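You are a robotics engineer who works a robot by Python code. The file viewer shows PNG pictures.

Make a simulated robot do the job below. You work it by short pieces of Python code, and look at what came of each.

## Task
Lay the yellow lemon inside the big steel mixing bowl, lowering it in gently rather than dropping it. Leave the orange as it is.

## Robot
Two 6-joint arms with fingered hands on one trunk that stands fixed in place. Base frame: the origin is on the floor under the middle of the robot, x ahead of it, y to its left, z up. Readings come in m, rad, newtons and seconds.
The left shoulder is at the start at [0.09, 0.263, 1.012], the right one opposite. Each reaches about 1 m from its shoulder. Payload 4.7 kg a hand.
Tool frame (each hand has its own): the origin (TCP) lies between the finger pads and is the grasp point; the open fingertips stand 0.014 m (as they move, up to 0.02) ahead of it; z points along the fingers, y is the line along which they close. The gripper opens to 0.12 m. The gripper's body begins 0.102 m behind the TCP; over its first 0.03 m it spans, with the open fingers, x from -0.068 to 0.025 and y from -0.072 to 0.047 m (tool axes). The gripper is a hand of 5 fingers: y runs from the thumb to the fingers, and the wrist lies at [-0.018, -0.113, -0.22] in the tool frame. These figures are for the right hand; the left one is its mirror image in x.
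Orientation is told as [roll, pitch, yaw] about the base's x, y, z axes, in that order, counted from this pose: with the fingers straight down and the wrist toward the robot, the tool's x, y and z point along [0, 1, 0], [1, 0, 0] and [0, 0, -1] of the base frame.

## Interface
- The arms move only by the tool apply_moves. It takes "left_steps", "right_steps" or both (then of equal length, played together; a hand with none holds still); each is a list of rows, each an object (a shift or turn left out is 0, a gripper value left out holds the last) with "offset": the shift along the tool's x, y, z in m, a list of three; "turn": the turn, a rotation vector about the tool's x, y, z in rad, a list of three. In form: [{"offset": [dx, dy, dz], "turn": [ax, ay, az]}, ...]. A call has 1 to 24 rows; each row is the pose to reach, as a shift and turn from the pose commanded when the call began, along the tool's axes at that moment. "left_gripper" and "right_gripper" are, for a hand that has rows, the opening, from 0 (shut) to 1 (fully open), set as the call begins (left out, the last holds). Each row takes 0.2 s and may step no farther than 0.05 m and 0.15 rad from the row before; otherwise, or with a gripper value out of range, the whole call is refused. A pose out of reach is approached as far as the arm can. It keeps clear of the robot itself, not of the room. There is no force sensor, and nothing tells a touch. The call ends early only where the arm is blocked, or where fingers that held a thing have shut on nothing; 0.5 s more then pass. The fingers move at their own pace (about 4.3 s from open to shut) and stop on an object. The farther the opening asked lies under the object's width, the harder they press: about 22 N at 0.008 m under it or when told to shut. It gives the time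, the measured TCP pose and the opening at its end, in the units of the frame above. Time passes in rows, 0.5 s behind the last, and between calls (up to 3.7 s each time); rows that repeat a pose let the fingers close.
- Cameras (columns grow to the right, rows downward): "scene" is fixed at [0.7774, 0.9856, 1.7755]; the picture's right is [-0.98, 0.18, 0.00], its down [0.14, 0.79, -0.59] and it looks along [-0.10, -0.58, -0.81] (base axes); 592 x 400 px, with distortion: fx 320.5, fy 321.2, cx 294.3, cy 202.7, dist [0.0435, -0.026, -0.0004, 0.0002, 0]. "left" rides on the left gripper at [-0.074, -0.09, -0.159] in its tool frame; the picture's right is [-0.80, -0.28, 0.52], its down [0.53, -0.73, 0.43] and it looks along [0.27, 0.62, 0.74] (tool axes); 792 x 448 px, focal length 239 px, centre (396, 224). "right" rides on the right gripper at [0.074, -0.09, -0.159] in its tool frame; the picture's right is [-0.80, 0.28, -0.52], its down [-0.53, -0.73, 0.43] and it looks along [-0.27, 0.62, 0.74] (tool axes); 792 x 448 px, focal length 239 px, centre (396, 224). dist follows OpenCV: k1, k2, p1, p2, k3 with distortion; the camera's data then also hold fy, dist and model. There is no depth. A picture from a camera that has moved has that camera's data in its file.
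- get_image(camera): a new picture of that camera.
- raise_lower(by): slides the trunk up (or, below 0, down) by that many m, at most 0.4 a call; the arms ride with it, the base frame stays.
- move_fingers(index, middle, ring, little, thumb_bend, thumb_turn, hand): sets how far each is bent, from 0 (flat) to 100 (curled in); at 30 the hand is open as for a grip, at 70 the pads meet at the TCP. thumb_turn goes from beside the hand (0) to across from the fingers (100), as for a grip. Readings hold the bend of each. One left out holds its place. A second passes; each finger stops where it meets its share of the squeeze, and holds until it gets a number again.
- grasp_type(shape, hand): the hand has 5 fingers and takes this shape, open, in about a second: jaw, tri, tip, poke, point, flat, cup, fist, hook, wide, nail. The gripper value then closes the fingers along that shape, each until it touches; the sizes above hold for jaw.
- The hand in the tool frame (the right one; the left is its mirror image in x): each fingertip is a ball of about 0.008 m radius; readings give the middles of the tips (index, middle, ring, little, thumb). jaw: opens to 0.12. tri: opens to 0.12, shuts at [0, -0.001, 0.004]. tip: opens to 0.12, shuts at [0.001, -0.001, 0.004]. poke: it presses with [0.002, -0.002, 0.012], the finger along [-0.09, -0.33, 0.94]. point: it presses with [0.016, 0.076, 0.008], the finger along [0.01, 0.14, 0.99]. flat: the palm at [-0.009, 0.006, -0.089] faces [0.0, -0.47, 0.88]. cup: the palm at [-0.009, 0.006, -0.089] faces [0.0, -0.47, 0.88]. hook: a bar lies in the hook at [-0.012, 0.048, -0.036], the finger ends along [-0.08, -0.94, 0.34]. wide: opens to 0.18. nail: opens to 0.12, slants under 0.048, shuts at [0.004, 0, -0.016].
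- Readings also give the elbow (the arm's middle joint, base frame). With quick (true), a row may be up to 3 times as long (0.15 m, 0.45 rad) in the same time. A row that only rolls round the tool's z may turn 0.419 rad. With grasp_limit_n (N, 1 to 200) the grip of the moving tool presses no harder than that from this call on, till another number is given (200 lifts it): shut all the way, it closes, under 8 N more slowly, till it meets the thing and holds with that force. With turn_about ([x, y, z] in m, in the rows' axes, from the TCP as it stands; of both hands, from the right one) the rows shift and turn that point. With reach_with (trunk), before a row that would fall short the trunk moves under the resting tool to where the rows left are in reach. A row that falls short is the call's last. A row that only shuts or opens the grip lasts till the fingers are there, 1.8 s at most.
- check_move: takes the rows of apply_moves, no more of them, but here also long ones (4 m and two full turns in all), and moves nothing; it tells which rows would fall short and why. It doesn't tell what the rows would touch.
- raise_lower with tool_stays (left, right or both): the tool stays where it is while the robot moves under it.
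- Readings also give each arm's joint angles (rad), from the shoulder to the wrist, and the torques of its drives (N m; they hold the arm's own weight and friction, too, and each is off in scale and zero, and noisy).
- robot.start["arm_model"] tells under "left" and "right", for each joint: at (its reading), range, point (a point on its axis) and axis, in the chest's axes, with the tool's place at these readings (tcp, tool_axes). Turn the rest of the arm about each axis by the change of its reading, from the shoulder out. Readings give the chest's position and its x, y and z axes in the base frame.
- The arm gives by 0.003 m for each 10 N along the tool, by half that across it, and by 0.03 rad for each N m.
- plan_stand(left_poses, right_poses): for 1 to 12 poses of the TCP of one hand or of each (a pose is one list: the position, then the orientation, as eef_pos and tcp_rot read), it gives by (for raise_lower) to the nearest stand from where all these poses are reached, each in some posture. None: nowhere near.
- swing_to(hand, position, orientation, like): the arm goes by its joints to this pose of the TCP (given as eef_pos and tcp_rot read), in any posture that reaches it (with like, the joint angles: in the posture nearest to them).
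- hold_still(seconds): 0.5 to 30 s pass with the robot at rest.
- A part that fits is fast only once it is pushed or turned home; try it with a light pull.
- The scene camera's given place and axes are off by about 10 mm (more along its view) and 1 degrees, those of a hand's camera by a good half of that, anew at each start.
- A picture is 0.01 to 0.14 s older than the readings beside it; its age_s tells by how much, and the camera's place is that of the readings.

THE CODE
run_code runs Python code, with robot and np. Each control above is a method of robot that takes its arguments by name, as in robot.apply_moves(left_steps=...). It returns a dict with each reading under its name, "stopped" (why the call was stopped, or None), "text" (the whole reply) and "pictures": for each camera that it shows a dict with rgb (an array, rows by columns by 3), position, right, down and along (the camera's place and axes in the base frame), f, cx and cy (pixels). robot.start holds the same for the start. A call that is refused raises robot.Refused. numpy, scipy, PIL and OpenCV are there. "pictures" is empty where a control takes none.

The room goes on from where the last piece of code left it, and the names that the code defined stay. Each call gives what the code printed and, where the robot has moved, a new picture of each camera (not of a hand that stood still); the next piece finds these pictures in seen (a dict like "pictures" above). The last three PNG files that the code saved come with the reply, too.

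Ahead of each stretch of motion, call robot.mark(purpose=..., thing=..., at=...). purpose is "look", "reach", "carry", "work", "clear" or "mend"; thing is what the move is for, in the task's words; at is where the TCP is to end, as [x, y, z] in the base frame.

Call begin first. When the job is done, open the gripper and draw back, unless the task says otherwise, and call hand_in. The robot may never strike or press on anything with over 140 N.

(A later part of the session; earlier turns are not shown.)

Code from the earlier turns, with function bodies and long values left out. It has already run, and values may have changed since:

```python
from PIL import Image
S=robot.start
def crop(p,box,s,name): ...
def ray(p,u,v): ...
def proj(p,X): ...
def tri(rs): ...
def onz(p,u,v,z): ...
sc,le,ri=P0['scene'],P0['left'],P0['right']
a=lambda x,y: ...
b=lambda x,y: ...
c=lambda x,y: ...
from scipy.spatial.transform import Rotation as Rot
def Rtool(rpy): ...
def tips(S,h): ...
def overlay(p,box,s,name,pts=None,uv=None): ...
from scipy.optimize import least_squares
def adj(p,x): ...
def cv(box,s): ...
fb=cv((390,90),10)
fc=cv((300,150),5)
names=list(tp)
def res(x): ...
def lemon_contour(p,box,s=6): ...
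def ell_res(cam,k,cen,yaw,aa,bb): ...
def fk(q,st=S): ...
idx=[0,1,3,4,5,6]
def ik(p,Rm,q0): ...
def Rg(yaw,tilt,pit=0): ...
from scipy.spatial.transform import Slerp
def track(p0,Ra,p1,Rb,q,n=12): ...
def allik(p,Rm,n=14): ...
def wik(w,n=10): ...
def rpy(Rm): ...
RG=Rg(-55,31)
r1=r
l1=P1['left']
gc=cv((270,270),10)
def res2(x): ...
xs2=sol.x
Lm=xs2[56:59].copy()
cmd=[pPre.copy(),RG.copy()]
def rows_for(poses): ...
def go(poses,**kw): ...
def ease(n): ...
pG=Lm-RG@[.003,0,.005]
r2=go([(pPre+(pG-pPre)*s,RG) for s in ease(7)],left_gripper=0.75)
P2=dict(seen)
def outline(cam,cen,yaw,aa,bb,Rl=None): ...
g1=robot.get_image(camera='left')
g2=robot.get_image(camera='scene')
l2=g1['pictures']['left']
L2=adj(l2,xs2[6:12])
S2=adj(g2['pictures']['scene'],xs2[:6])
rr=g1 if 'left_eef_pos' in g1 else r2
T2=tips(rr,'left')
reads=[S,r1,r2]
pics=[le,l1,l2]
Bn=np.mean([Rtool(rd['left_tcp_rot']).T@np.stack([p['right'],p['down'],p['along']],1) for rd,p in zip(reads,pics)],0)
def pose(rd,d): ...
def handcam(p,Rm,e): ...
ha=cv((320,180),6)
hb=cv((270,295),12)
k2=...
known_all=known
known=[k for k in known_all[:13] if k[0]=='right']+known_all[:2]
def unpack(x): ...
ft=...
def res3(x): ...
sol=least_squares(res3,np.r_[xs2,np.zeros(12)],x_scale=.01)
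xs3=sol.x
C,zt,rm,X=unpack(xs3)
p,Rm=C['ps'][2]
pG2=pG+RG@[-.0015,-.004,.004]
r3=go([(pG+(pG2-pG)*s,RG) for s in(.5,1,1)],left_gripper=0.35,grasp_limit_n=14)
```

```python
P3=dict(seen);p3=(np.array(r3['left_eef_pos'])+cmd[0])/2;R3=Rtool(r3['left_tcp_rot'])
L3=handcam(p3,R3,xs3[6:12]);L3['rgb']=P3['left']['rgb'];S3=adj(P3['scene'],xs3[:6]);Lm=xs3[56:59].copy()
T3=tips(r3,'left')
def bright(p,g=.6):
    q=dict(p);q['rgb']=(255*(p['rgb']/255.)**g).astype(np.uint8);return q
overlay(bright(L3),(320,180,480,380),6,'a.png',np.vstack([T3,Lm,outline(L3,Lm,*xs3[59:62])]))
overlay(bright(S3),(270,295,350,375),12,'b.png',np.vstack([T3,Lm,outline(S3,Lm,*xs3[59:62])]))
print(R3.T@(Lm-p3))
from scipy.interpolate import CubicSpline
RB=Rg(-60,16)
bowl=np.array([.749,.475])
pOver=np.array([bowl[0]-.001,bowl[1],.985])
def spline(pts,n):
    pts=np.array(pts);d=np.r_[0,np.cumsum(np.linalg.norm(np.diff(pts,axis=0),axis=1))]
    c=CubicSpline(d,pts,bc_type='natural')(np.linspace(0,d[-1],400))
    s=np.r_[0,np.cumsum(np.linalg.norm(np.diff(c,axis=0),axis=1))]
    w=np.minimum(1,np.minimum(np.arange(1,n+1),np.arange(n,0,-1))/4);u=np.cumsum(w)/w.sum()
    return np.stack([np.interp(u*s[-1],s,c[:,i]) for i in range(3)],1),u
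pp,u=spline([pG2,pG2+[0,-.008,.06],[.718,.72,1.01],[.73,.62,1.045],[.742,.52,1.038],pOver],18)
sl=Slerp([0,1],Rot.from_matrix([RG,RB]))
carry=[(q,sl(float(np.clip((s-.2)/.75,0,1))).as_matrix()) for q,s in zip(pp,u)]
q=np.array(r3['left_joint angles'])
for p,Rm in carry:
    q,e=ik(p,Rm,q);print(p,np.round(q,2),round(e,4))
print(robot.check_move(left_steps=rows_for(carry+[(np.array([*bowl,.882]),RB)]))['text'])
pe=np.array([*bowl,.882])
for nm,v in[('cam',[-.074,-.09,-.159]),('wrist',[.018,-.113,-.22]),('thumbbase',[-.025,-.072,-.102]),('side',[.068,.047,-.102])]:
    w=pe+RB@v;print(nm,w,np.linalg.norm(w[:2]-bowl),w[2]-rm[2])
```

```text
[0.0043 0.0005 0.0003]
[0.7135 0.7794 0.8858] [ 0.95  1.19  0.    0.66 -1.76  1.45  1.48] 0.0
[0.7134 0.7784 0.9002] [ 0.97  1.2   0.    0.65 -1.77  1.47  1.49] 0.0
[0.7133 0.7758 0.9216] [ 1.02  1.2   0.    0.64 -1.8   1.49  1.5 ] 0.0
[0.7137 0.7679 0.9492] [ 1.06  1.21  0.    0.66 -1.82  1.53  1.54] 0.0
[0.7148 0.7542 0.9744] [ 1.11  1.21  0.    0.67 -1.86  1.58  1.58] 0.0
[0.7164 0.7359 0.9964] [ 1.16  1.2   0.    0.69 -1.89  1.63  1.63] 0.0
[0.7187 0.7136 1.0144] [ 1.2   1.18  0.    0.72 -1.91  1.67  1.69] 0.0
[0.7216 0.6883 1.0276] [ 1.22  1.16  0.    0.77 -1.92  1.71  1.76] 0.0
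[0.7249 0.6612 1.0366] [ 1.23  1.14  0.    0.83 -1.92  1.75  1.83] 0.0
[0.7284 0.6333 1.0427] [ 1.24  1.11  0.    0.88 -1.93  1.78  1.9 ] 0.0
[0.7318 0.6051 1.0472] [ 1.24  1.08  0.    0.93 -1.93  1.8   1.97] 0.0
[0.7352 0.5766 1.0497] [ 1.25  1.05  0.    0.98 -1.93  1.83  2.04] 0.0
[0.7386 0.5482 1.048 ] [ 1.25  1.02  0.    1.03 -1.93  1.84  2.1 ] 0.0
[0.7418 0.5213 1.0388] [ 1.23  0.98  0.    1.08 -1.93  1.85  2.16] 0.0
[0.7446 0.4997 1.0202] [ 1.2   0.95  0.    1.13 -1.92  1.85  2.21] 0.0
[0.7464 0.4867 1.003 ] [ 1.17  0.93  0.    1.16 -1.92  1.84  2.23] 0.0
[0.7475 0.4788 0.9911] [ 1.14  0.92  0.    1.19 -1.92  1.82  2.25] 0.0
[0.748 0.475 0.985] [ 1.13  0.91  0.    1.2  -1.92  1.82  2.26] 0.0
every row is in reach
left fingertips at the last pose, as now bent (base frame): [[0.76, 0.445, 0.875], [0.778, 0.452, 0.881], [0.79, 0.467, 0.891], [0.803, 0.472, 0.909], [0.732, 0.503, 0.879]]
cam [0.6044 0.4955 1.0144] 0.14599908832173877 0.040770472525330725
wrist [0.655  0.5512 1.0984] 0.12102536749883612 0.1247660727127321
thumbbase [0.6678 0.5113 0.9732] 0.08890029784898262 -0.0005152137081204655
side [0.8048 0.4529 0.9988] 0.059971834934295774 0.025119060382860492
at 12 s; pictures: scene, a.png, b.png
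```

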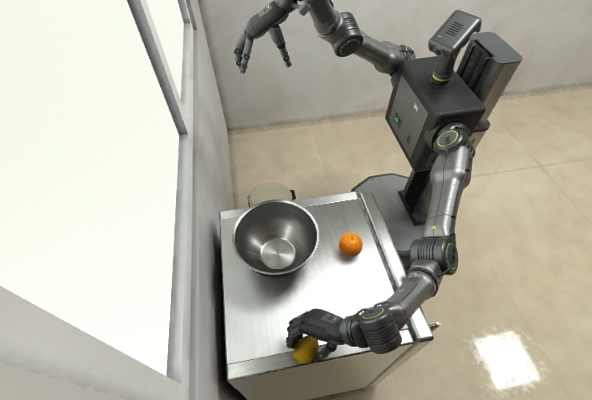

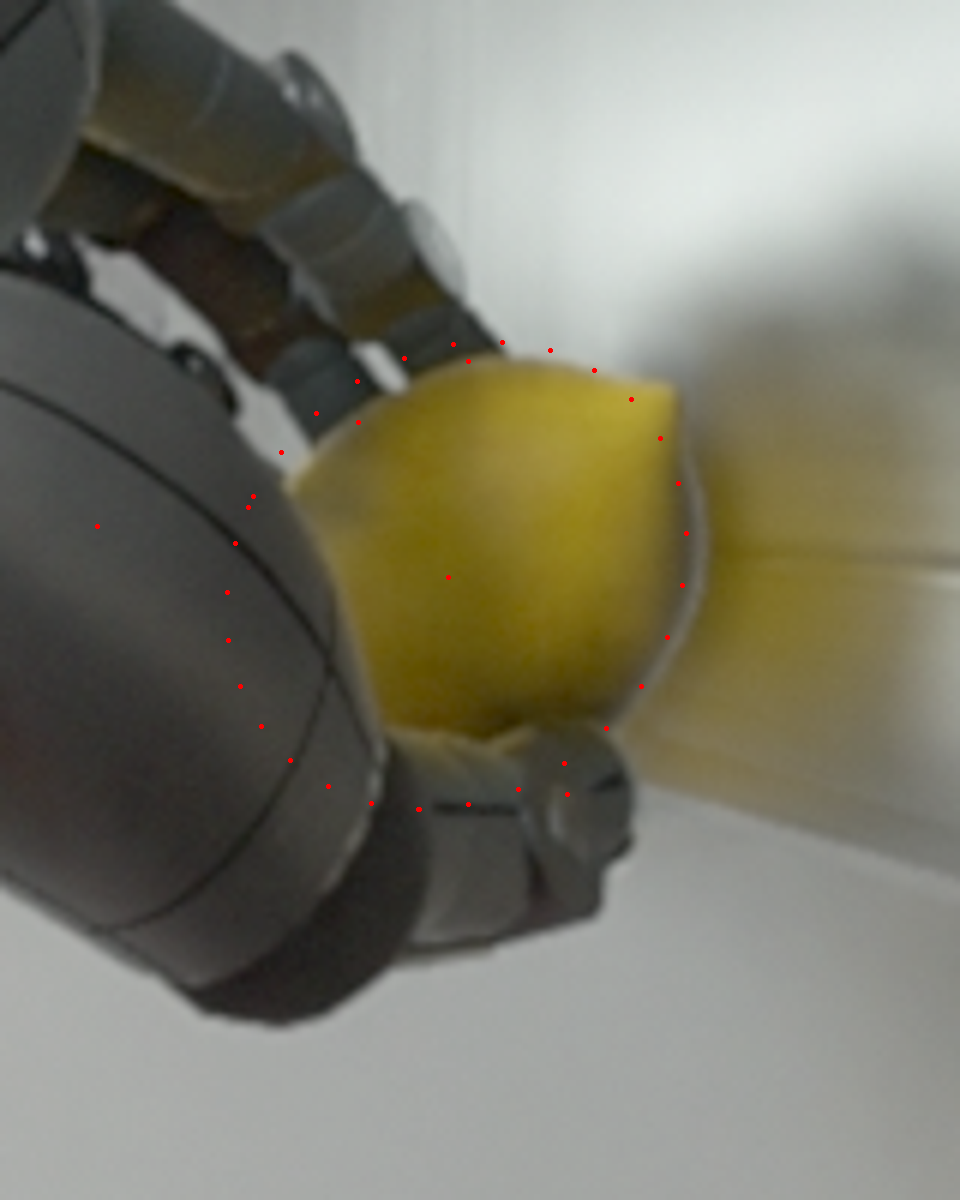

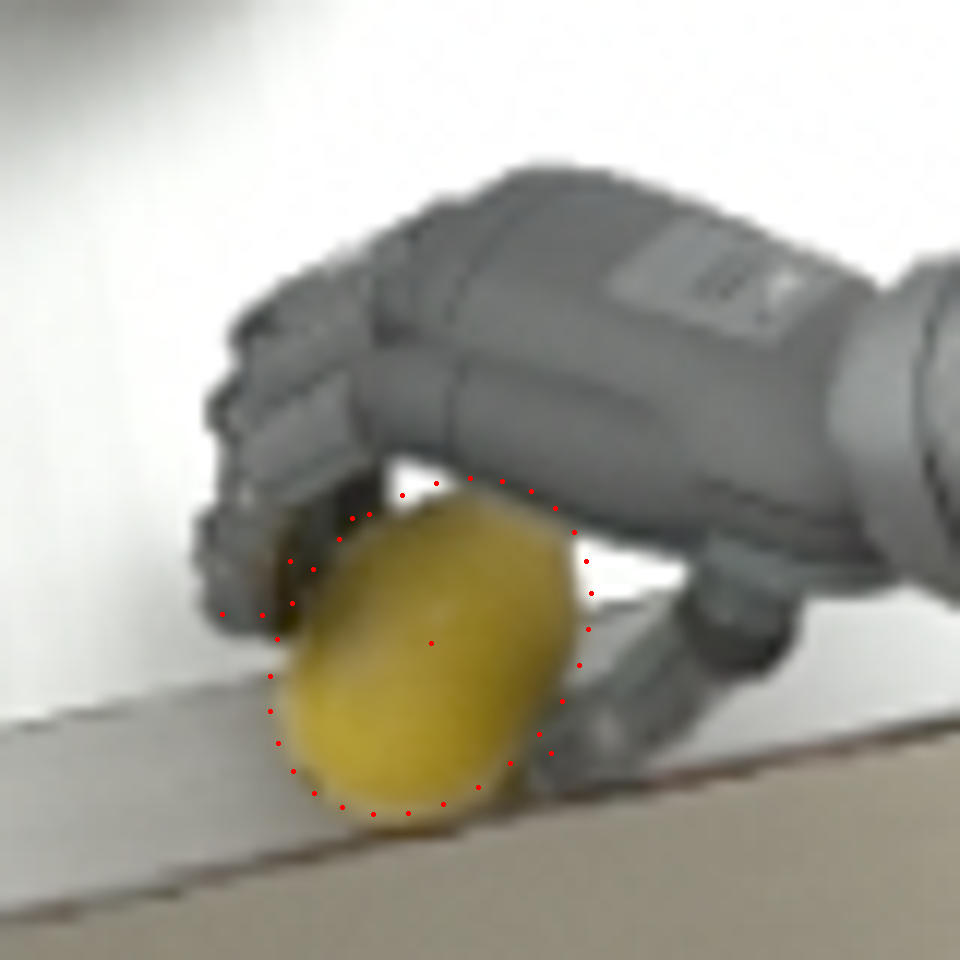

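```python
robot.mark(purpose='carry',thing='yellow lemon',at=[float(bowl[0]),float(bowl[1]),.882])
r4=go(carry,left_gripper=0.31)
```

```text
stopped None cmd [0.748 0.475 0.985] [ 0.2793  0.     -1.0472]
t: 16.8
left_eef_pos: [0.7477, 0.4763, 0.9857]
left_tcp_rot: [0.274, -0.004, -1.044]
left_grip_width: 0.0467
left_shape: jaw
left_bend: [55.0, 53.0, 58.0, 58.0, 55.0, 100.0]
left_fingertips: [[-0.0078, 0.0323, 0.0046], [0.0131, 0.0339, 0.0049], [0.0325, 0.0271, -0.0002], [0.0517, 0.0303, -0.0133], [0.0001, -0.0331, 0.0029]]
left_joint angles: [1.134, 0.922, 0.0, 1.22, -1.906, 1.822, 2.274]
left_joint torques: [28.06, 16.2, -0.27, 5.29, 0.69, -1.31, -0.12]
left_elbow: [0.4182, 0.5343, 0.9715]
left joints allow a turn about the tool's z of: [0.349, -0.698]
trunk travel left (down, up): [-0.477, 0.463]
chest position: [0.0049, 0.0024, 0.9998]
chest axes: [[1.0, 0.0, -0.0052], [0.0, 1.0, -0.0026], [0.0052, 0.0026, 1.0]]
at 17 s; pictures: scene, left
```

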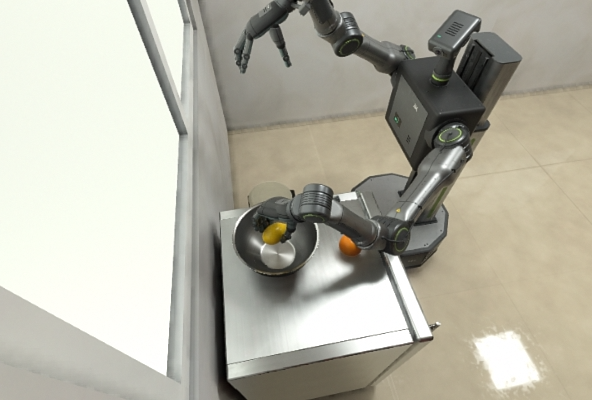

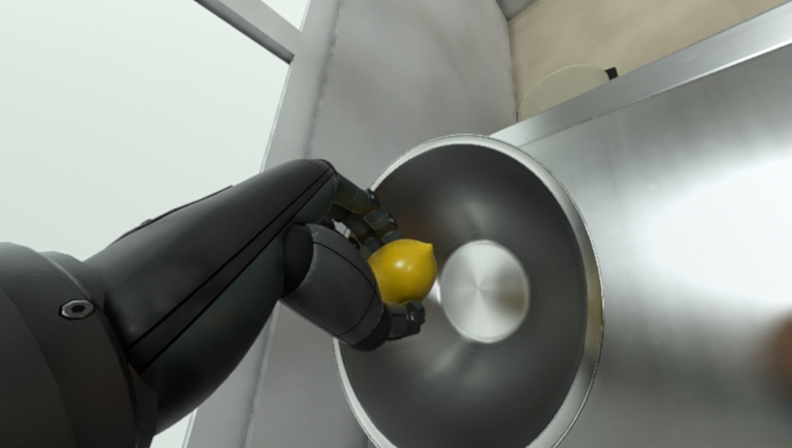

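```python
P4=dict(seen);p4=(np.array(r4['left_eef_pos'])+cmd[0])/2;R4=Rtool(r4['left_tcp_rot'])
L4=handcam(p4,R4,xs3[6:12]);L4['rgb']=P4['left']['rgb'];S4=adj(P4['scene'],xs3[:6])
ring=np.array([[rm[0]+rm[3]*np.cos(t),rm[1]+rm[3]*np.sin(t),rm[2]] for t in np.linspace(0,6.28,40)])
ring2=np.array([[rm[0]+.057*np.cos(t),rm[1]+.057*np.sin(t),X['base'][2]] for t in np.linspace(0,6.28,24)])
overlay(L4,(320,120,620,448),4,'a.png',np.vstack([ring,ring2,X['base']]))
q4=np.array(r4['left_joint angles']);pts=fk(q4,r4)[2]
overlay(bright(S4),(220,150,450,290),6,'b.png',np.array(pts[3:]))
def segd(p,a_,b_):
    t=np.clip((p-a_)@(b_-a_)/((b_-a_)@(b_-a_)),0,1);return np.linalg.norm(a_+t*(b_-a_)-p)
print(pts[3:])
for dz in(0,.1,.18):
  for yaw,tilt in[(-60,16),(-75,14),(-85,12),(-95,14),(-100,12),(-110,16)]:
    Rb=Rg(yaw,tilt);q,e=track(cmd[0]-[0,0,dz],RB,pe-[0,0,dz],Rb,q4,4);pt=np.array(fk(q)[2])+[0,0,dz]
    cam=pe+Rb@[-.074,-.09,-.159]
    print(dz,yaw,tilt,np.round(q,2),round(e,4),'elbow',pt[3],'orange gap',round(min(segd(X['orange'],pt[3],pt[4]),segd(X['orange'],pt[4],pt[5]))-.037,3),'cam over rim',round(cam[2]-rm[2],3))
```

```text
[array([0.4202, 0.5353, 0.9729]), array([0.5058, 0.5556, 1.0375]), array([0.6504, 0.5501, 1.2055]), array([0.6776, 0.5275, 1.1634])]
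0 -60 16 [ 0.93  0.88  0.    1.3  -1.91  1.68  2.23] 0.0 elbow [0.3934 0.5447 0.901 ] orange gap 0.053 cam over rim 0.041
0 -75 14 [ 1.01  0.87  0.    1.1  -1.82  1.8   1.94] 0.0 elbow [0.4127 0.5308 0.9233] orange gap 0.05 cam over rim 0.045
0 -85 12 [ 1.1   0.84  0.    0.92 -1.82  1.92  1.73] 0.0 elbow [0.4314 0.5137 0.9459] orange gap 0.05 cam over rim 0.048
0 -95 14 [ 1.14  0.83  0.    0.82 -1.83  1.98  1.52] 0.0 elbow [0.44   0.5051 0.9592] orange gap 0.054 cam over rim 0.045
0 -100 12 [ 1.19  0.81  0.    0.71 -1.87  2.01  1.41] 0.0135 elbow [0.4495 0.4938 0.9725] orange gap 0.06 cam over rim 0.048
0 -110 16 [ 1.17  0.81  0.    0.73 -1.82  2.01  1.25] 0.0295 elbow [0.4456 0.4982 0.9646] orange gap 0.054 cam over rim 0.041
0.1 -60 16 [ 0.78  0.83  0.    1.33 -1.95  1.56  2.16] 0.0 elbow [0.3676 0.5419 0.9409] orange gap 0.079 cam over rim 0.041
0.1 -75 14 [ 0.86  0.82  0.    1.13 -1.84  1.69  1.86] 0.0 elbow [0.3906 0.5302 0.9633] orange gap 0.081 cam over rim 0.045
0.1 -85 12 [ 0.95  0.79  0.    0.95 -1.84  1.8   1.65] 0.0 elbow [0.4128 0.5148 0.985 ] orange gap 0.084 cam over rim 0.048
0.1 -95 14 [ 0.99  0.78  0.    0.86 -1.84  1.87  1.44] 0.0 elbow [0.4234 0.5068 0.9977] orange gap 0.089 cam over rim 0.045
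0.1 -100 12 [ 1.06  0.76  0.    0.72 -1.9   1.94  1.32] 0.0 elbow [0.4397 0.4924 1.0182] orange gap 0.1 cam over rim 0.048
0.1 -110 16 [ 1.1   0.76  0.    0.64 -1.91  1.99  1.1 ] 0.0 elbow [0.4458 0.4874 1.0292] orange gap 0.107 cam over rim 0.041
0.18 -60 16 [ 0.68  0.77  0.    1.29 -1.99  1.46  2.08] 0.0 elbow [0.35   0.5309 0.9796] orange gap 0.101 cam over rim 0.041
0.18 -75 14 [ 0.77  0.76  0.    1.09 -1.88  1.59  1.77] 0.0 elbow [0.3765 0.5211 1.0037] orange gap 0.106 cam over rim 0.045
0.18 -85 12 [ 0.86  0.74  0.    0.91 -1.88  1.71  1.55] 0.0 elbow [0.4016 0.5068 1.0269] orange gap 0.114 cam over rim 0.048
0.18 -95 14 [ 0.91  0.74  0.    0.8  -1.88  1.78  1.34] 0.0 elbow [0.4142 0.4991 1.0408] orange gap 0.12 cam over rim 0.045
0.18 -100 12 [ 0.99  0.72  0.    0.65 -1.94  1.85  1.21] 0.0 elbow [0.4333 0.4849 1.0633] orange gap 0.133 cam over rim 0.048
0.18 -110 16 [ 1.03  0.71  0.    0.56 -1.95  1.89  0.98] 0.0 elbow [0.4416 0.4793 1.0769] orange gap 0.142 cam over rim 0.041
at 17 s; pictures: a.png, b.png
```

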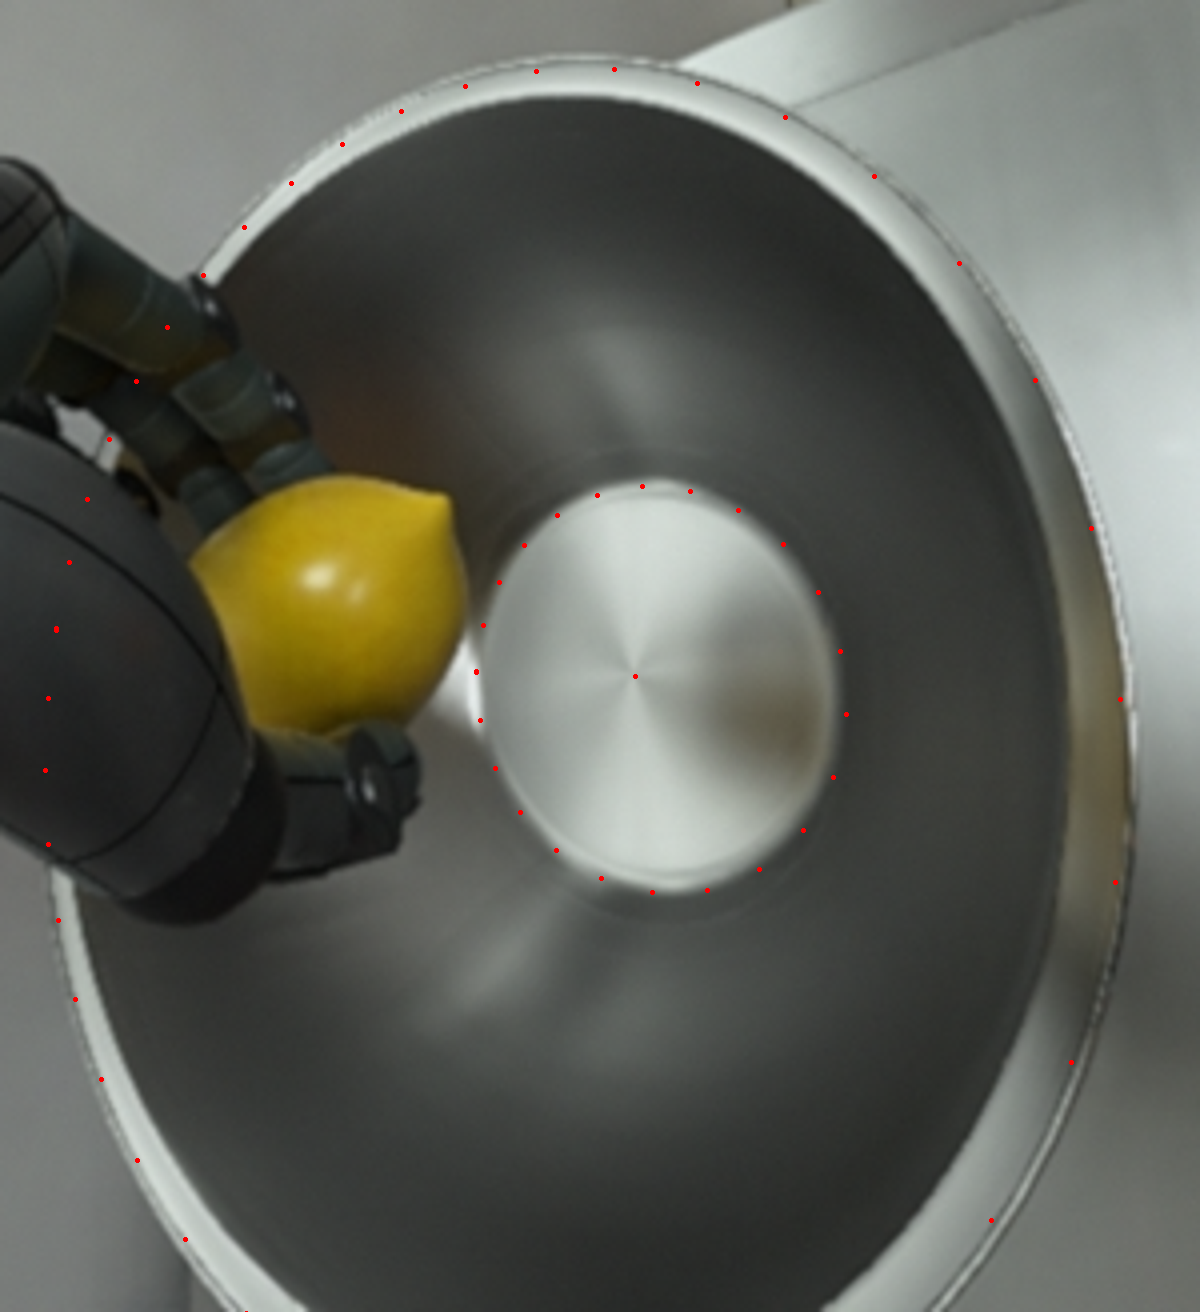

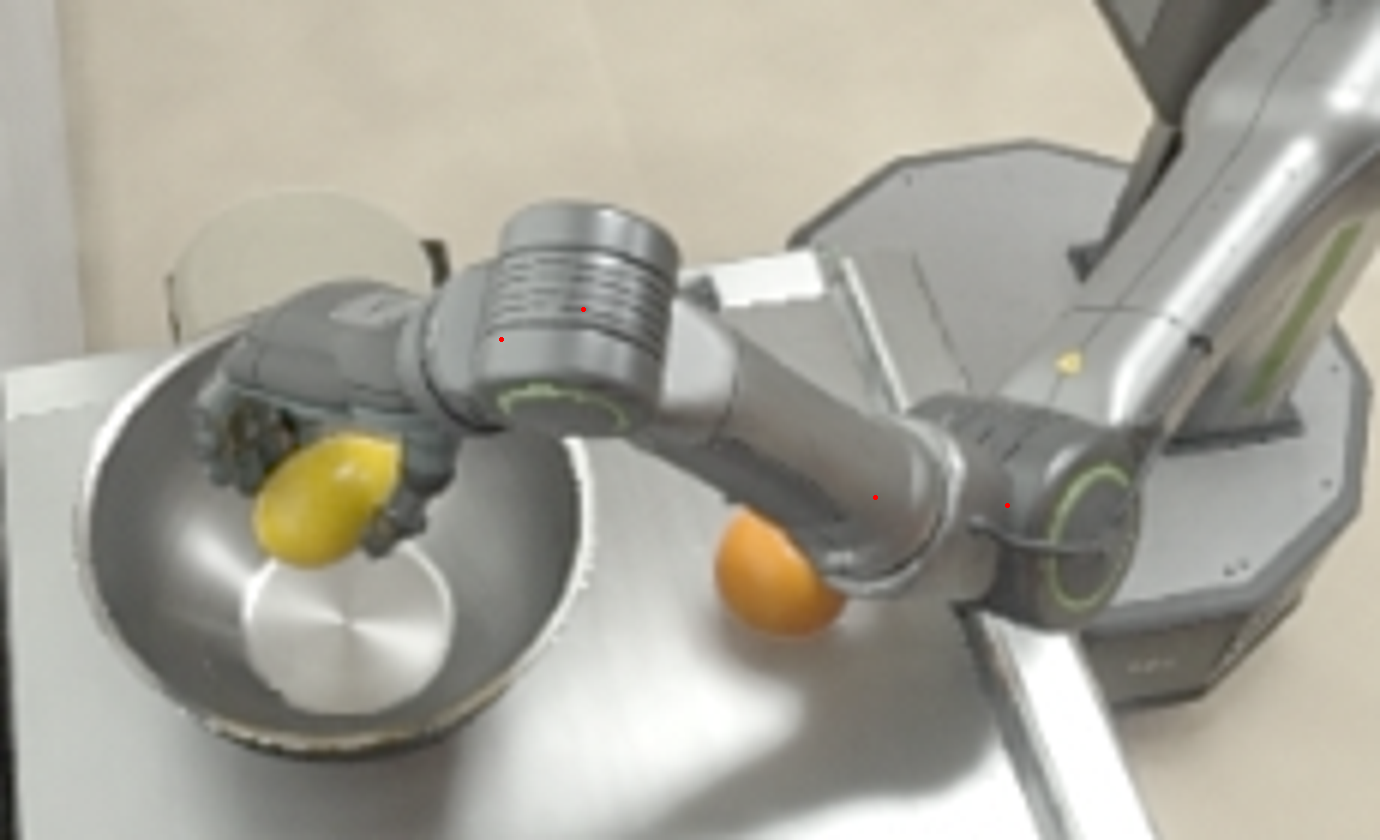

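```python
robot.mark(purpose='carry',thing='yellow lemon',at=[float(bowl[0]),float(bowl[1]),.882])
r5=robot.raise_lower(by=0.18,tool_stays='left')
print(r5['stopped']);print(r5['text'])
```

```text
None
t: 20.0
left_eef_pos: [0.7485, 0.4764, 0.9853]
left_tcp_rot: [0.274, -0.003, -1.044]
left_grip_width: 0.0453
left_shape: jaw
left_bend: [55.0, 53.0, 58.0, 58.0, 55.0, 100.0]
left_fingertips: [[-0.0067, 0.0313, 0.005], [0.0129, 0.0336, 0.0045], [0.0325, 0.0271, -0.0002], [0.0517, 0.0303, -0.0133], [0.0001, -0.0327, 0.004]]
left_joint angles: [0.801, 0.855, 0.0, 1.354, -1.927, 1.59, 2.204]
left_joint torques: [25.85, 18.06, -0.15, 6.72, 0.77, -1.27, -0.12]
left_elbow: [0.3684, 0.5471, 1.0332]
right_eef_pos: [0.707, 0.0755, 1.4523]
right_tcp_rot: [-0.002, 0.002, 0.0]
right_grip_width: 0.1193
right_shape: jaw
right_bend: [30.0, 30.0, 30.0, 30.0, 30.0, 97.0]
right_fingertips: [[0.0073, 0.0676, 0.0034], [-0.0129, 0.0678, 0.0049], [-0.0336, 0.0695, 0.0002], [-0.0507, 0.0669, -0.0213], [-0.0003, -0.0681, 0.0032]]
right_joint angles: [2.176, 0.08, 0.0, 0.489, 0.232, -1.932, 0.494]
right_joint torques: [23.21, 14.92, 0.02, 6.44, -0.57, 1.09, -0.02]
right_elbow: [0.4124, -0.0933, 1.4381]
trunk travel left (down, up): [-0.657, 0.283]
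chest position: [0.0057, 0.004, 1.1799]
chest axes: [[1.0, 0.0, -0.005], [0.0, 1.0, -0.0026], [0.005, 0.0026, 1.0]]
at 20 s; pictures: scene, right
```

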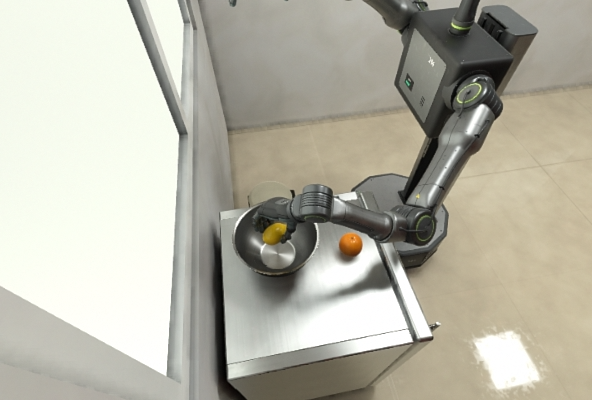

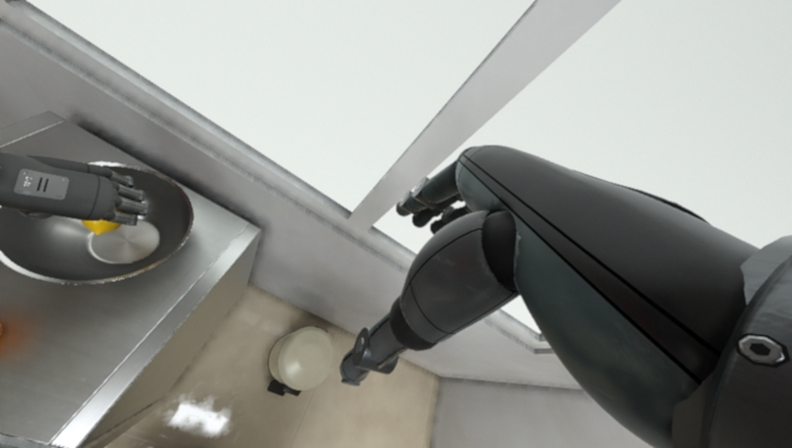

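```python
RE=Rg(-66,15);pE=np.array([.748,.475,.8825])
w=np.array([1,2.2,3,3,2.6,2,1.4,.9,.5,.3,.2]);u=np.cumsum(w)/w.sum()
sl=Slerp([0,1],Rot.from_matrix([RB,RE]));pa=cmd[0].copy()
robot.mark(purpose='carry',thing='yellow lemon',at=pE.tolist())
r6=go([(pa+(pE-pa)*s,sl(min(1,s/.85)).as_matrix()) for s in u])
```

```text
stopped None cmd [0.748  0.475  0.8825] [ 0.2618  0.     -1.1519]
t: 22.6
left_eef_pos: [0.7486, 0.4766, 0.8846]
left_tcp_rot: [0.263, 0.002, -1.149]
left_grip_width: 0.0457
left_shape: jaw
left_bend: [54.0, 54.0, 58.0, 58.0, 55.0, 100.0]
left_fingertips: [[-0.0067, 0.0313, 0.005], [0.0129, 0.0336, 0.0045], [0.0325, 0.0271, -0.0002], [0.0517, 0.0303, -0.0133], [-0.0012, -0.0326, 0.0026]]
left_joint angles: [0.71, 0.778, 0.0, 1.248, -1.93, 1.515, 1.979]
left_joint torques: [24.04, 17.3, -0.25, 6.13, 0.7, -0.75, -0.09]
left_elbow: [0.3549, 0.5344, 0.9884]
left joints allow a turn about the tool's z of: [0.873, -0.873]
trunk travel left (down, up): [-0.657, 0.283]
chest position: [0.0052, 0.0037, 1.18]
chest axes: [[1.0, 0.0, -0.0046], [0.0, 1.0, -0.0023], [0.0046, 0.0023, 1.0]]
at 23 s; pictures: scene, left
```

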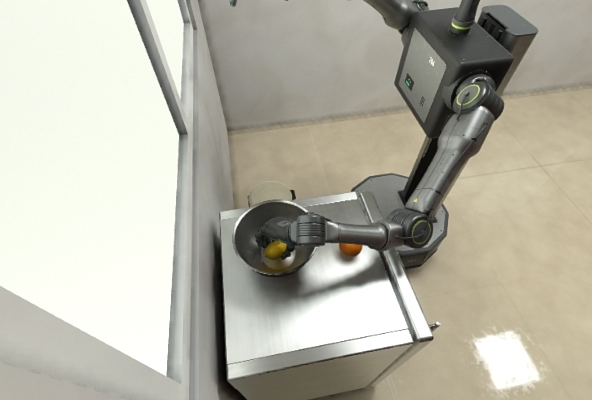

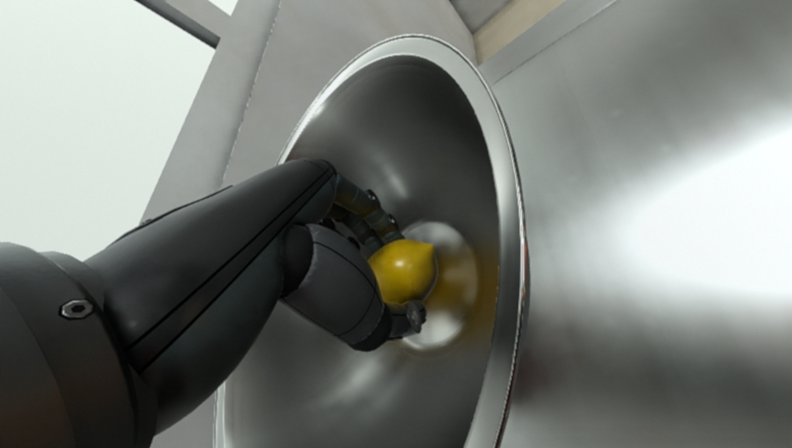

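```python
P6=dict(seen);p6=np.array(r6['left_eef_pos']);R6=Rtool(r6['left_tcp_rot'])
print('tcp by camera reading',P6['left']['position']-R6@[-.074,-.09,-.159])
L6=handcam(p6,R6,xs3[6:12]);L6['rgb']=P6['left']['rgb']
overlay(bright(L6,.7),(340,200,540,370),6,'a.png',np.vstack([ring,ring2,X['base']]))
overlay(bright(L4,.7),(340,200,540,370),6,'b.png')
for rd in(r3,r4,r5,r6):
    q=np.array(rd['left_joint angles']);J=[];Jh=[]
    for i in idx:
        d=np.zeros(7);d[i]=1e-4;A_=fk(q+d,rd);B_=fk(q,rd);J.append((A_[0][2]-B_[0][2])/1e-4)
        v=np.array([.015,-.04,-.12]);Jh.append(((A_[0]+A_[1]@v)[2]-(B_[0]+B_[1]@v)[2])/1e-4)
    print(np.round(J,3),np.round(Jh,3),np.array(rd['left_joint torques'])[idx],fk(q,rd)[0])
```

```text
tcp by camera reading [0.7487 0.4762 0.8842]
[ 0.61   0.46   0.27   0.1   -0.109 -0.013] [ 0.55   0.448  0.244  0.066 -0.059  0.001] [22.21 23.28  7.09  1.44 -0.91  0.01] [0.7114 0.7764 0.8841]
[ 0.643  0.264  0.196  0.047 -0.112 -0.001] [ 0.608  0.265  0.184  0.032 -0.07   0.001] [28.06 16.2   5.29  0.69 -1.31 -0.12] [0.7453 0.4736 0.989 ]
[ 0.643  0.285  0.235  0.056 -0.108 -0.001] [ 0.608  0.295  0.219  0.038 -0.068  0.001] [25.85 18.06  6.72  0.77 -1.27 -0.12] [0.7456 0.4755 0.9883]
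[ 0.644  0.285  0.272  0.08  -0.09  -0.001] [ 0.613  0.301  0.257  0.052 -0.056  0.001] [24.04 17.3   6.13  0.7  -0.75 -0.09] [0.7461 0.4747 0.8887]
at 23 s; pictures: a.png, b.png
```

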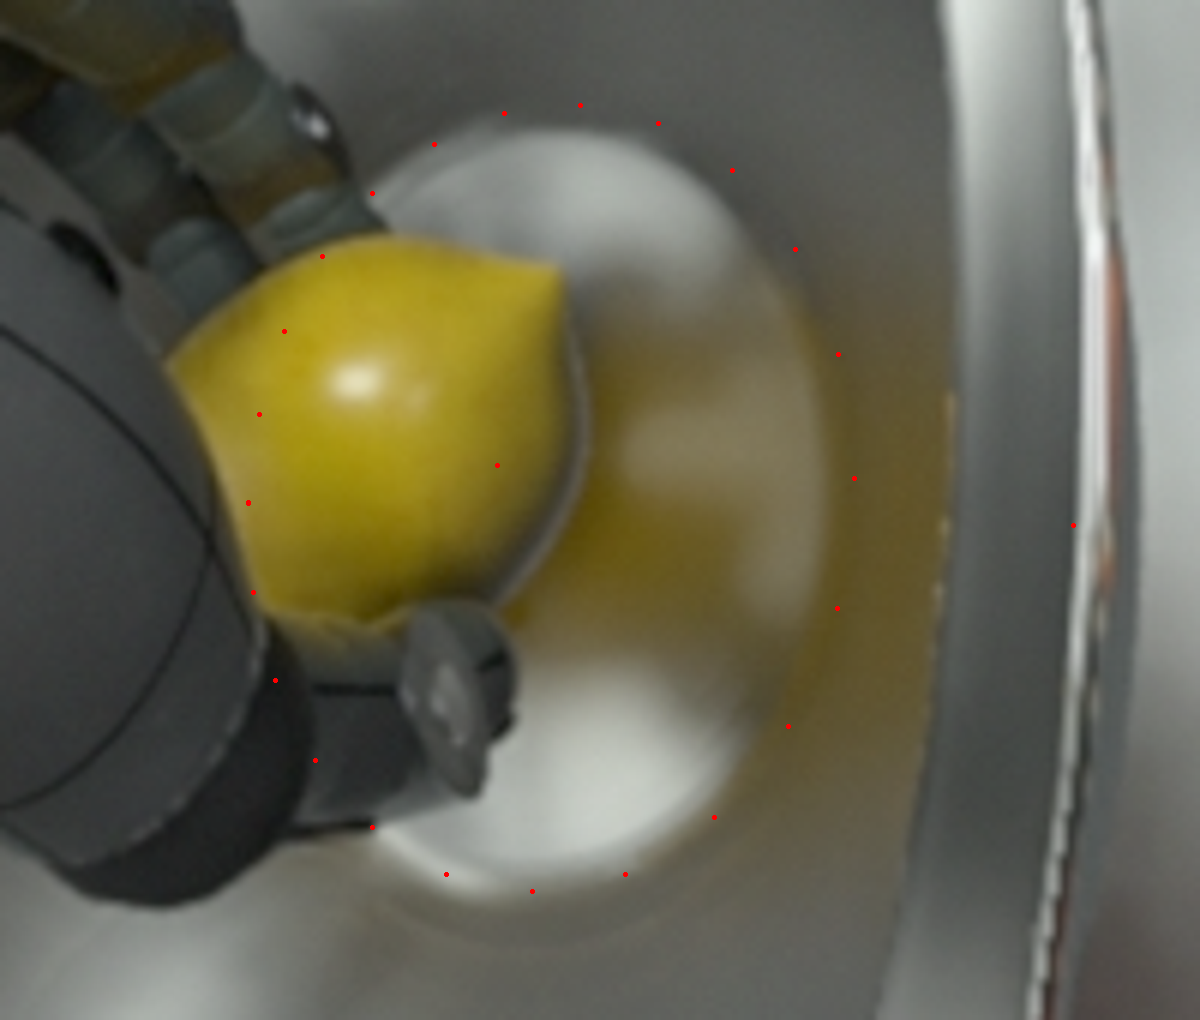

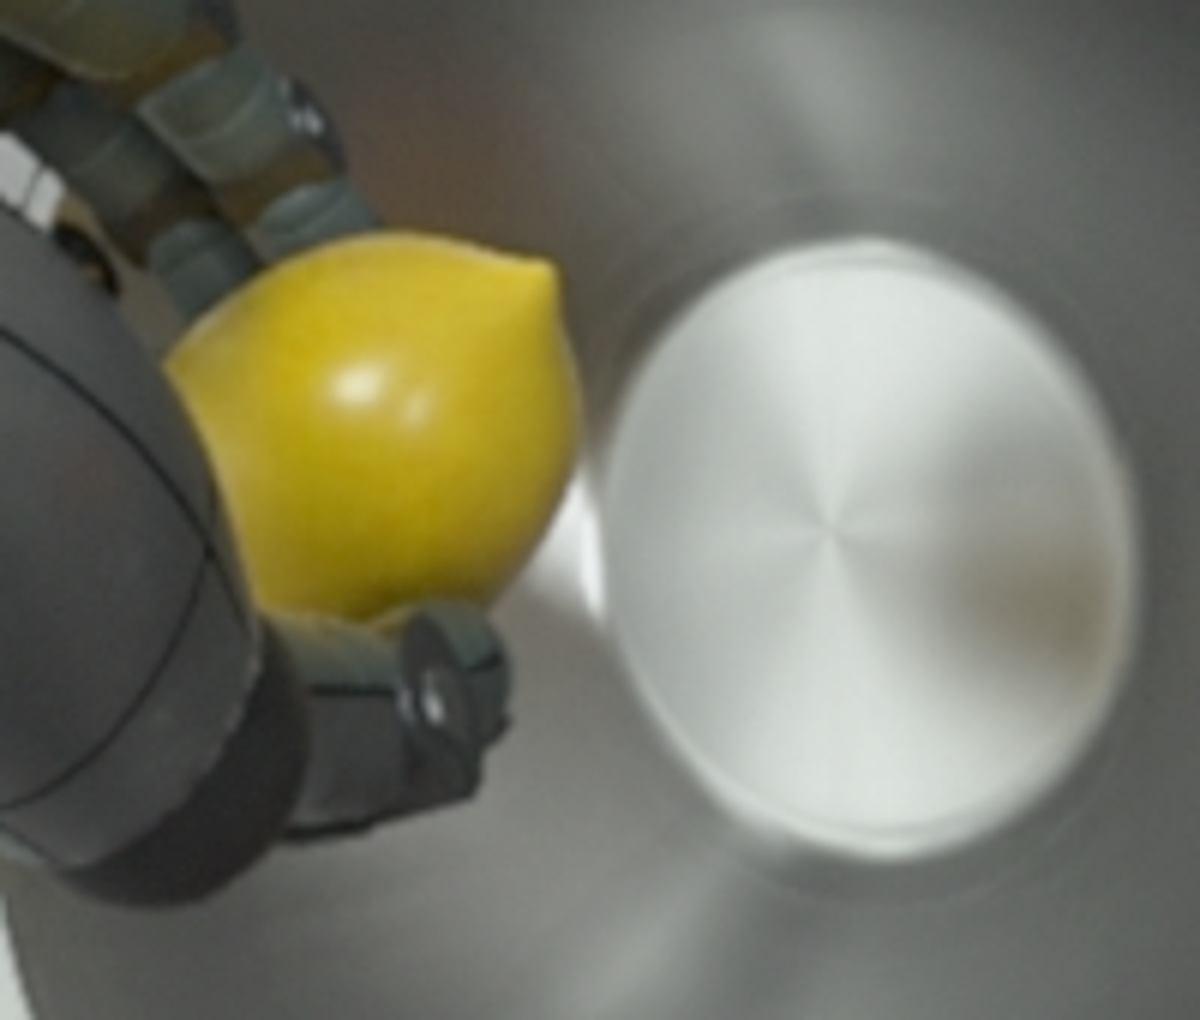

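```python
pOut=np.array([.70,.50,1.09])
robot.mark(purpose='clear',thing='yellow lemon',at=pOut.tolist())
r7=go([(pE,RE)],left_gripper=0.68)
```

```text
stopped None cmd [0.748  0.475  0.8825] [ 0.2618  0.     -1.1519]
t: 24.2
left_eef_pos: [0.7487, 0.4766, 0.8823]
left_tcp_rot: [0.261, 0.002, -1.149]
left_grip_width: 0.0829
left_shape: jaw
left_bend: [43.0, 43.0, 43.0, 43.0, 43.0, 99.0]
left_fingertips: [[-0.0065, 0.0499, 0.0045], [0.0125, 0.05, 0.0055], [0.033, 0.05, 0.0001], [0.0515, 0.0518, -0.0144], [0.0005, -0.0506, 0.0048]]
left_joint angles: [0.71, 0.778, 0.0, 1.244, -1.93, 1.515, 1.976]
left_joint torques: [25.58, 18.91, -0.16, 7.42, 1.02, -0.81, -0.05]
left_elbow: [0.3549, 0.5344, 0.9884]
left joints allow a turn about the tool's z of: [0.873, -0.873]
trunk travel left (down, up): [-0.657, 0.283]
chest position: [0.0056, 0.004, 1.1799]
chest axes: [[1.0, 0.0, -0.0049], [0.0, 1.0, -0.0025], [0.0049, 0.0025, 1.0]]
at 24 s; pictures: scene, left
```

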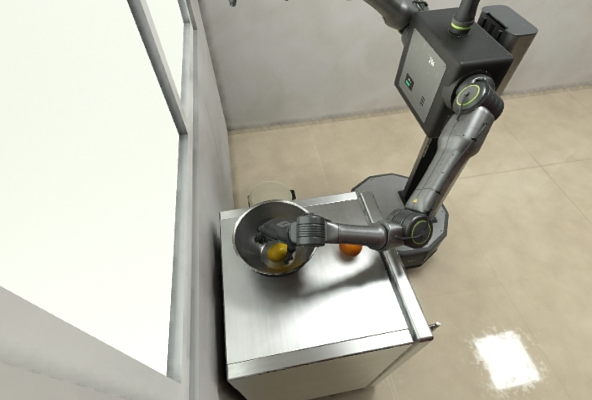

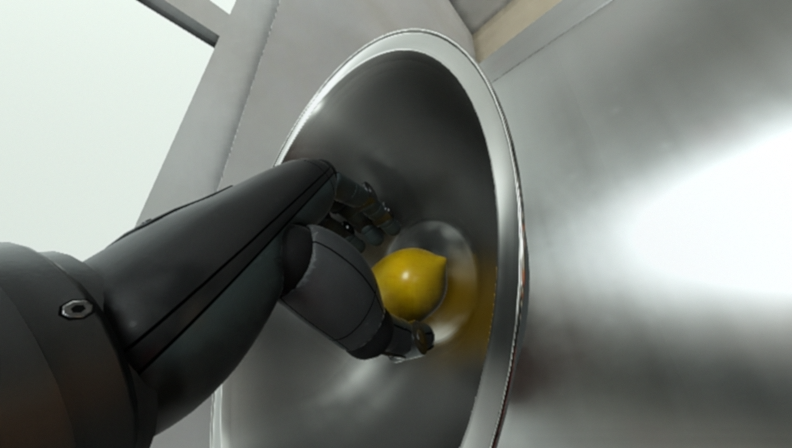

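```python
pOut=np.array([.68,.53,1.12])
pp,u=spline([pE,pE+[-.002,.003,.06],[.738,.484,1.02],pOut],11)
out=[(p,RE) for p in pp]
q=np.array(r7['left_joint angles'])
for p,Rm in out:
    q,e=ik(p-[0,0,.18],Rm,q);print(p,np.round(q,2),round(e,4))
ck=robot.check_move(left_steps=rows_for(out))['text'];print(ck)
if 'every row is in reach' in ck:
    robot.mark(purpose='clear',thing='yellow lemon',at=pOut.tolist())
    r8=go(out,left_gripper=1.0)
```

```text
[0.7477 0.4755 0.8907] [ 0.72  0.78  0.    1.22 -1.93  1.52  1.97] 0.0
[0.7472 0.4764 0.9072] [ 0.74  0.79  0.    1.23 -1.92  1.54  1.99] 0.0
[0.7463 0.4776 0.9319] [ 0.76  0.81  0.    1.25 -1.9   1.57  2.01] 0.0
[0.7452 0.4788 0.9649] [ 0.8   0.84  0.    1.26 -1.88  1.61  2.05] 0.0
[0.7423 0.4808 0.9977] [ 0.84  0.86  0.    1.26 -1.86  1.65  2.08] 0.0
[0.7352 0.4861 1.0294] [ 0.87  0.9   0.    1.27 -1.83  1.68  2.11] 0.0
[0.7227 0.496  1.0583] [ 0.89  0.95  0.    1.29 -1.79  1.71  2.13] 0.0
[0.7067 0.5086 1.0842] [ 0.9   1.    0.    1.31 -1.73  1.74  2.15] 0.0
[0.6936 0.5191 1.1024] [ 0.91  1.04  0.    1.32 -1.69  1.75  2.16] 0.0
[0.6845 0.5264 1.1141] [ 0.91  1.07  0.    1.32 -1.66  1.76  2.17] 0.0
[0.68 0.53 1.12] [ 0.91  1.09  0.    1.32 -1.65  1.77  2.17] 0.0
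every row is in reach
left fingertips at the last pose, as now bent (base frame): [[0.695, 0.484, 1.114], [0.713, 0.491, 1.119], [0.73, 0.498, 1.129], [0.743, 0.502, 1.149], [0.661, 0.577, 1.117]]
stopped None cmd [0.68 0.53 1.12] [ 0.2618  0.     -1.1519]
t: 26.9
left_eef_pos: [0.6804, 0.5314, 1.1217]
left_tcp_rot: [0.261, 0.002, -1.149]
left_grip_width: 0.1187
left_shape: jaw
left_bend: [31.0, 30.0, 30.0, 31.0, 30.0, 97.0]
left_fingertips: [[-0.0068, 0.0664, 0.0045], [0.0137, 0.0675, 0.0044], [0.0338, 0.0693, 0.0009], [0.0508, 0.0649, -0.0208], [0.0001, -0.0692, 0.0018]]
left_joint angles: [0.913, 1.098, 0.0, 1.346, -1.639, 1.77, 2.19]
left_joint torques: [23.86, 19.14, -0.21, 3.94, 0.83, -0.94, -0.02]
left_elbow: [0.3389, 0.6037, 1.1308]
left joints allow a turn about the tool's z of: [0.349, -0.698]
trunk travel left (down, up): [-0.657, 0.283]
chest position: [0.0053, 0.0043, 1.1799]
chest axes: [[1.0, 0.0, -0.0046], [0.0, 1.0, -0.0028], [0.0046, 0.0028, 1.0]]
at 27 s; pictures: scene, left
```

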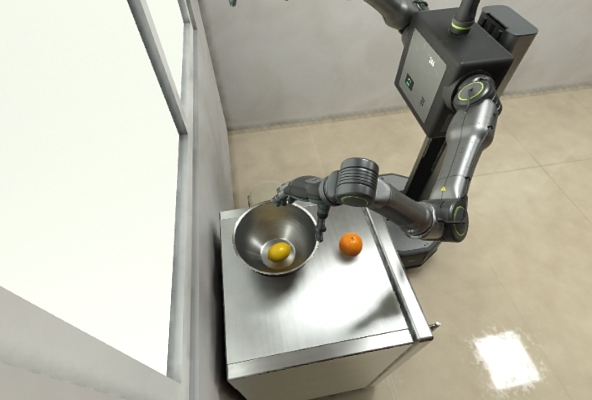

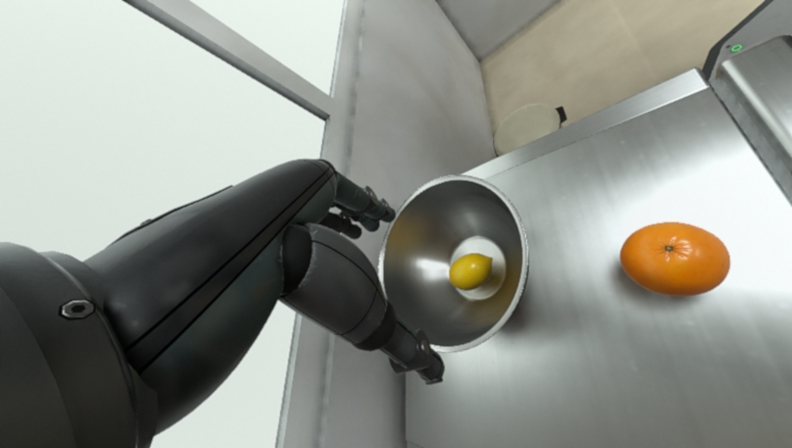

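```python
now=robot.get_image(camera='scene')['pictures']['scene']
box=(220,190,380,290)
A_=Image.fromarray(sc['rgb']).crop(box).resize((960,600),Image.BICUBIC);B_=Image.fromarray(now['rgb']).crop(box).resize((960,600),Image.BICUBIC)
Image.fromarray(np.vstack([np.array(A_),np.array(B_)])).save('a.png')
for p in(sc,now):
    im=p['rgb'][225:265,330:370].astype(int);m=(im[...,0]-im[...,2])>70;print(np.argwhere(m).mean(0),m.sum())
```

```text
[18.4474 20.3995] 418
[18.1873 20.5572] 411
at 27 s; pictures: a.png
```

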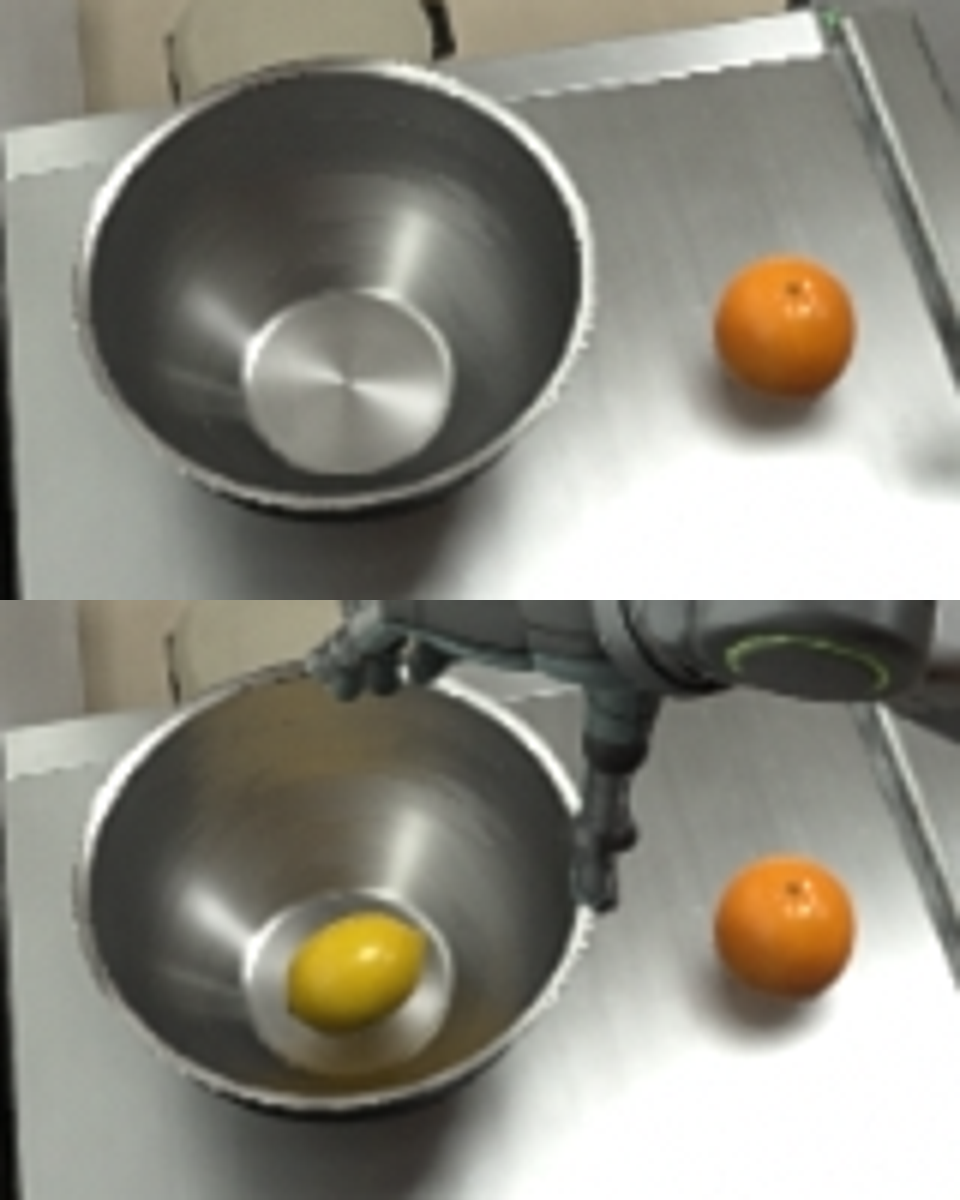

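Request:
hand_in()

```text
Handed in.
```

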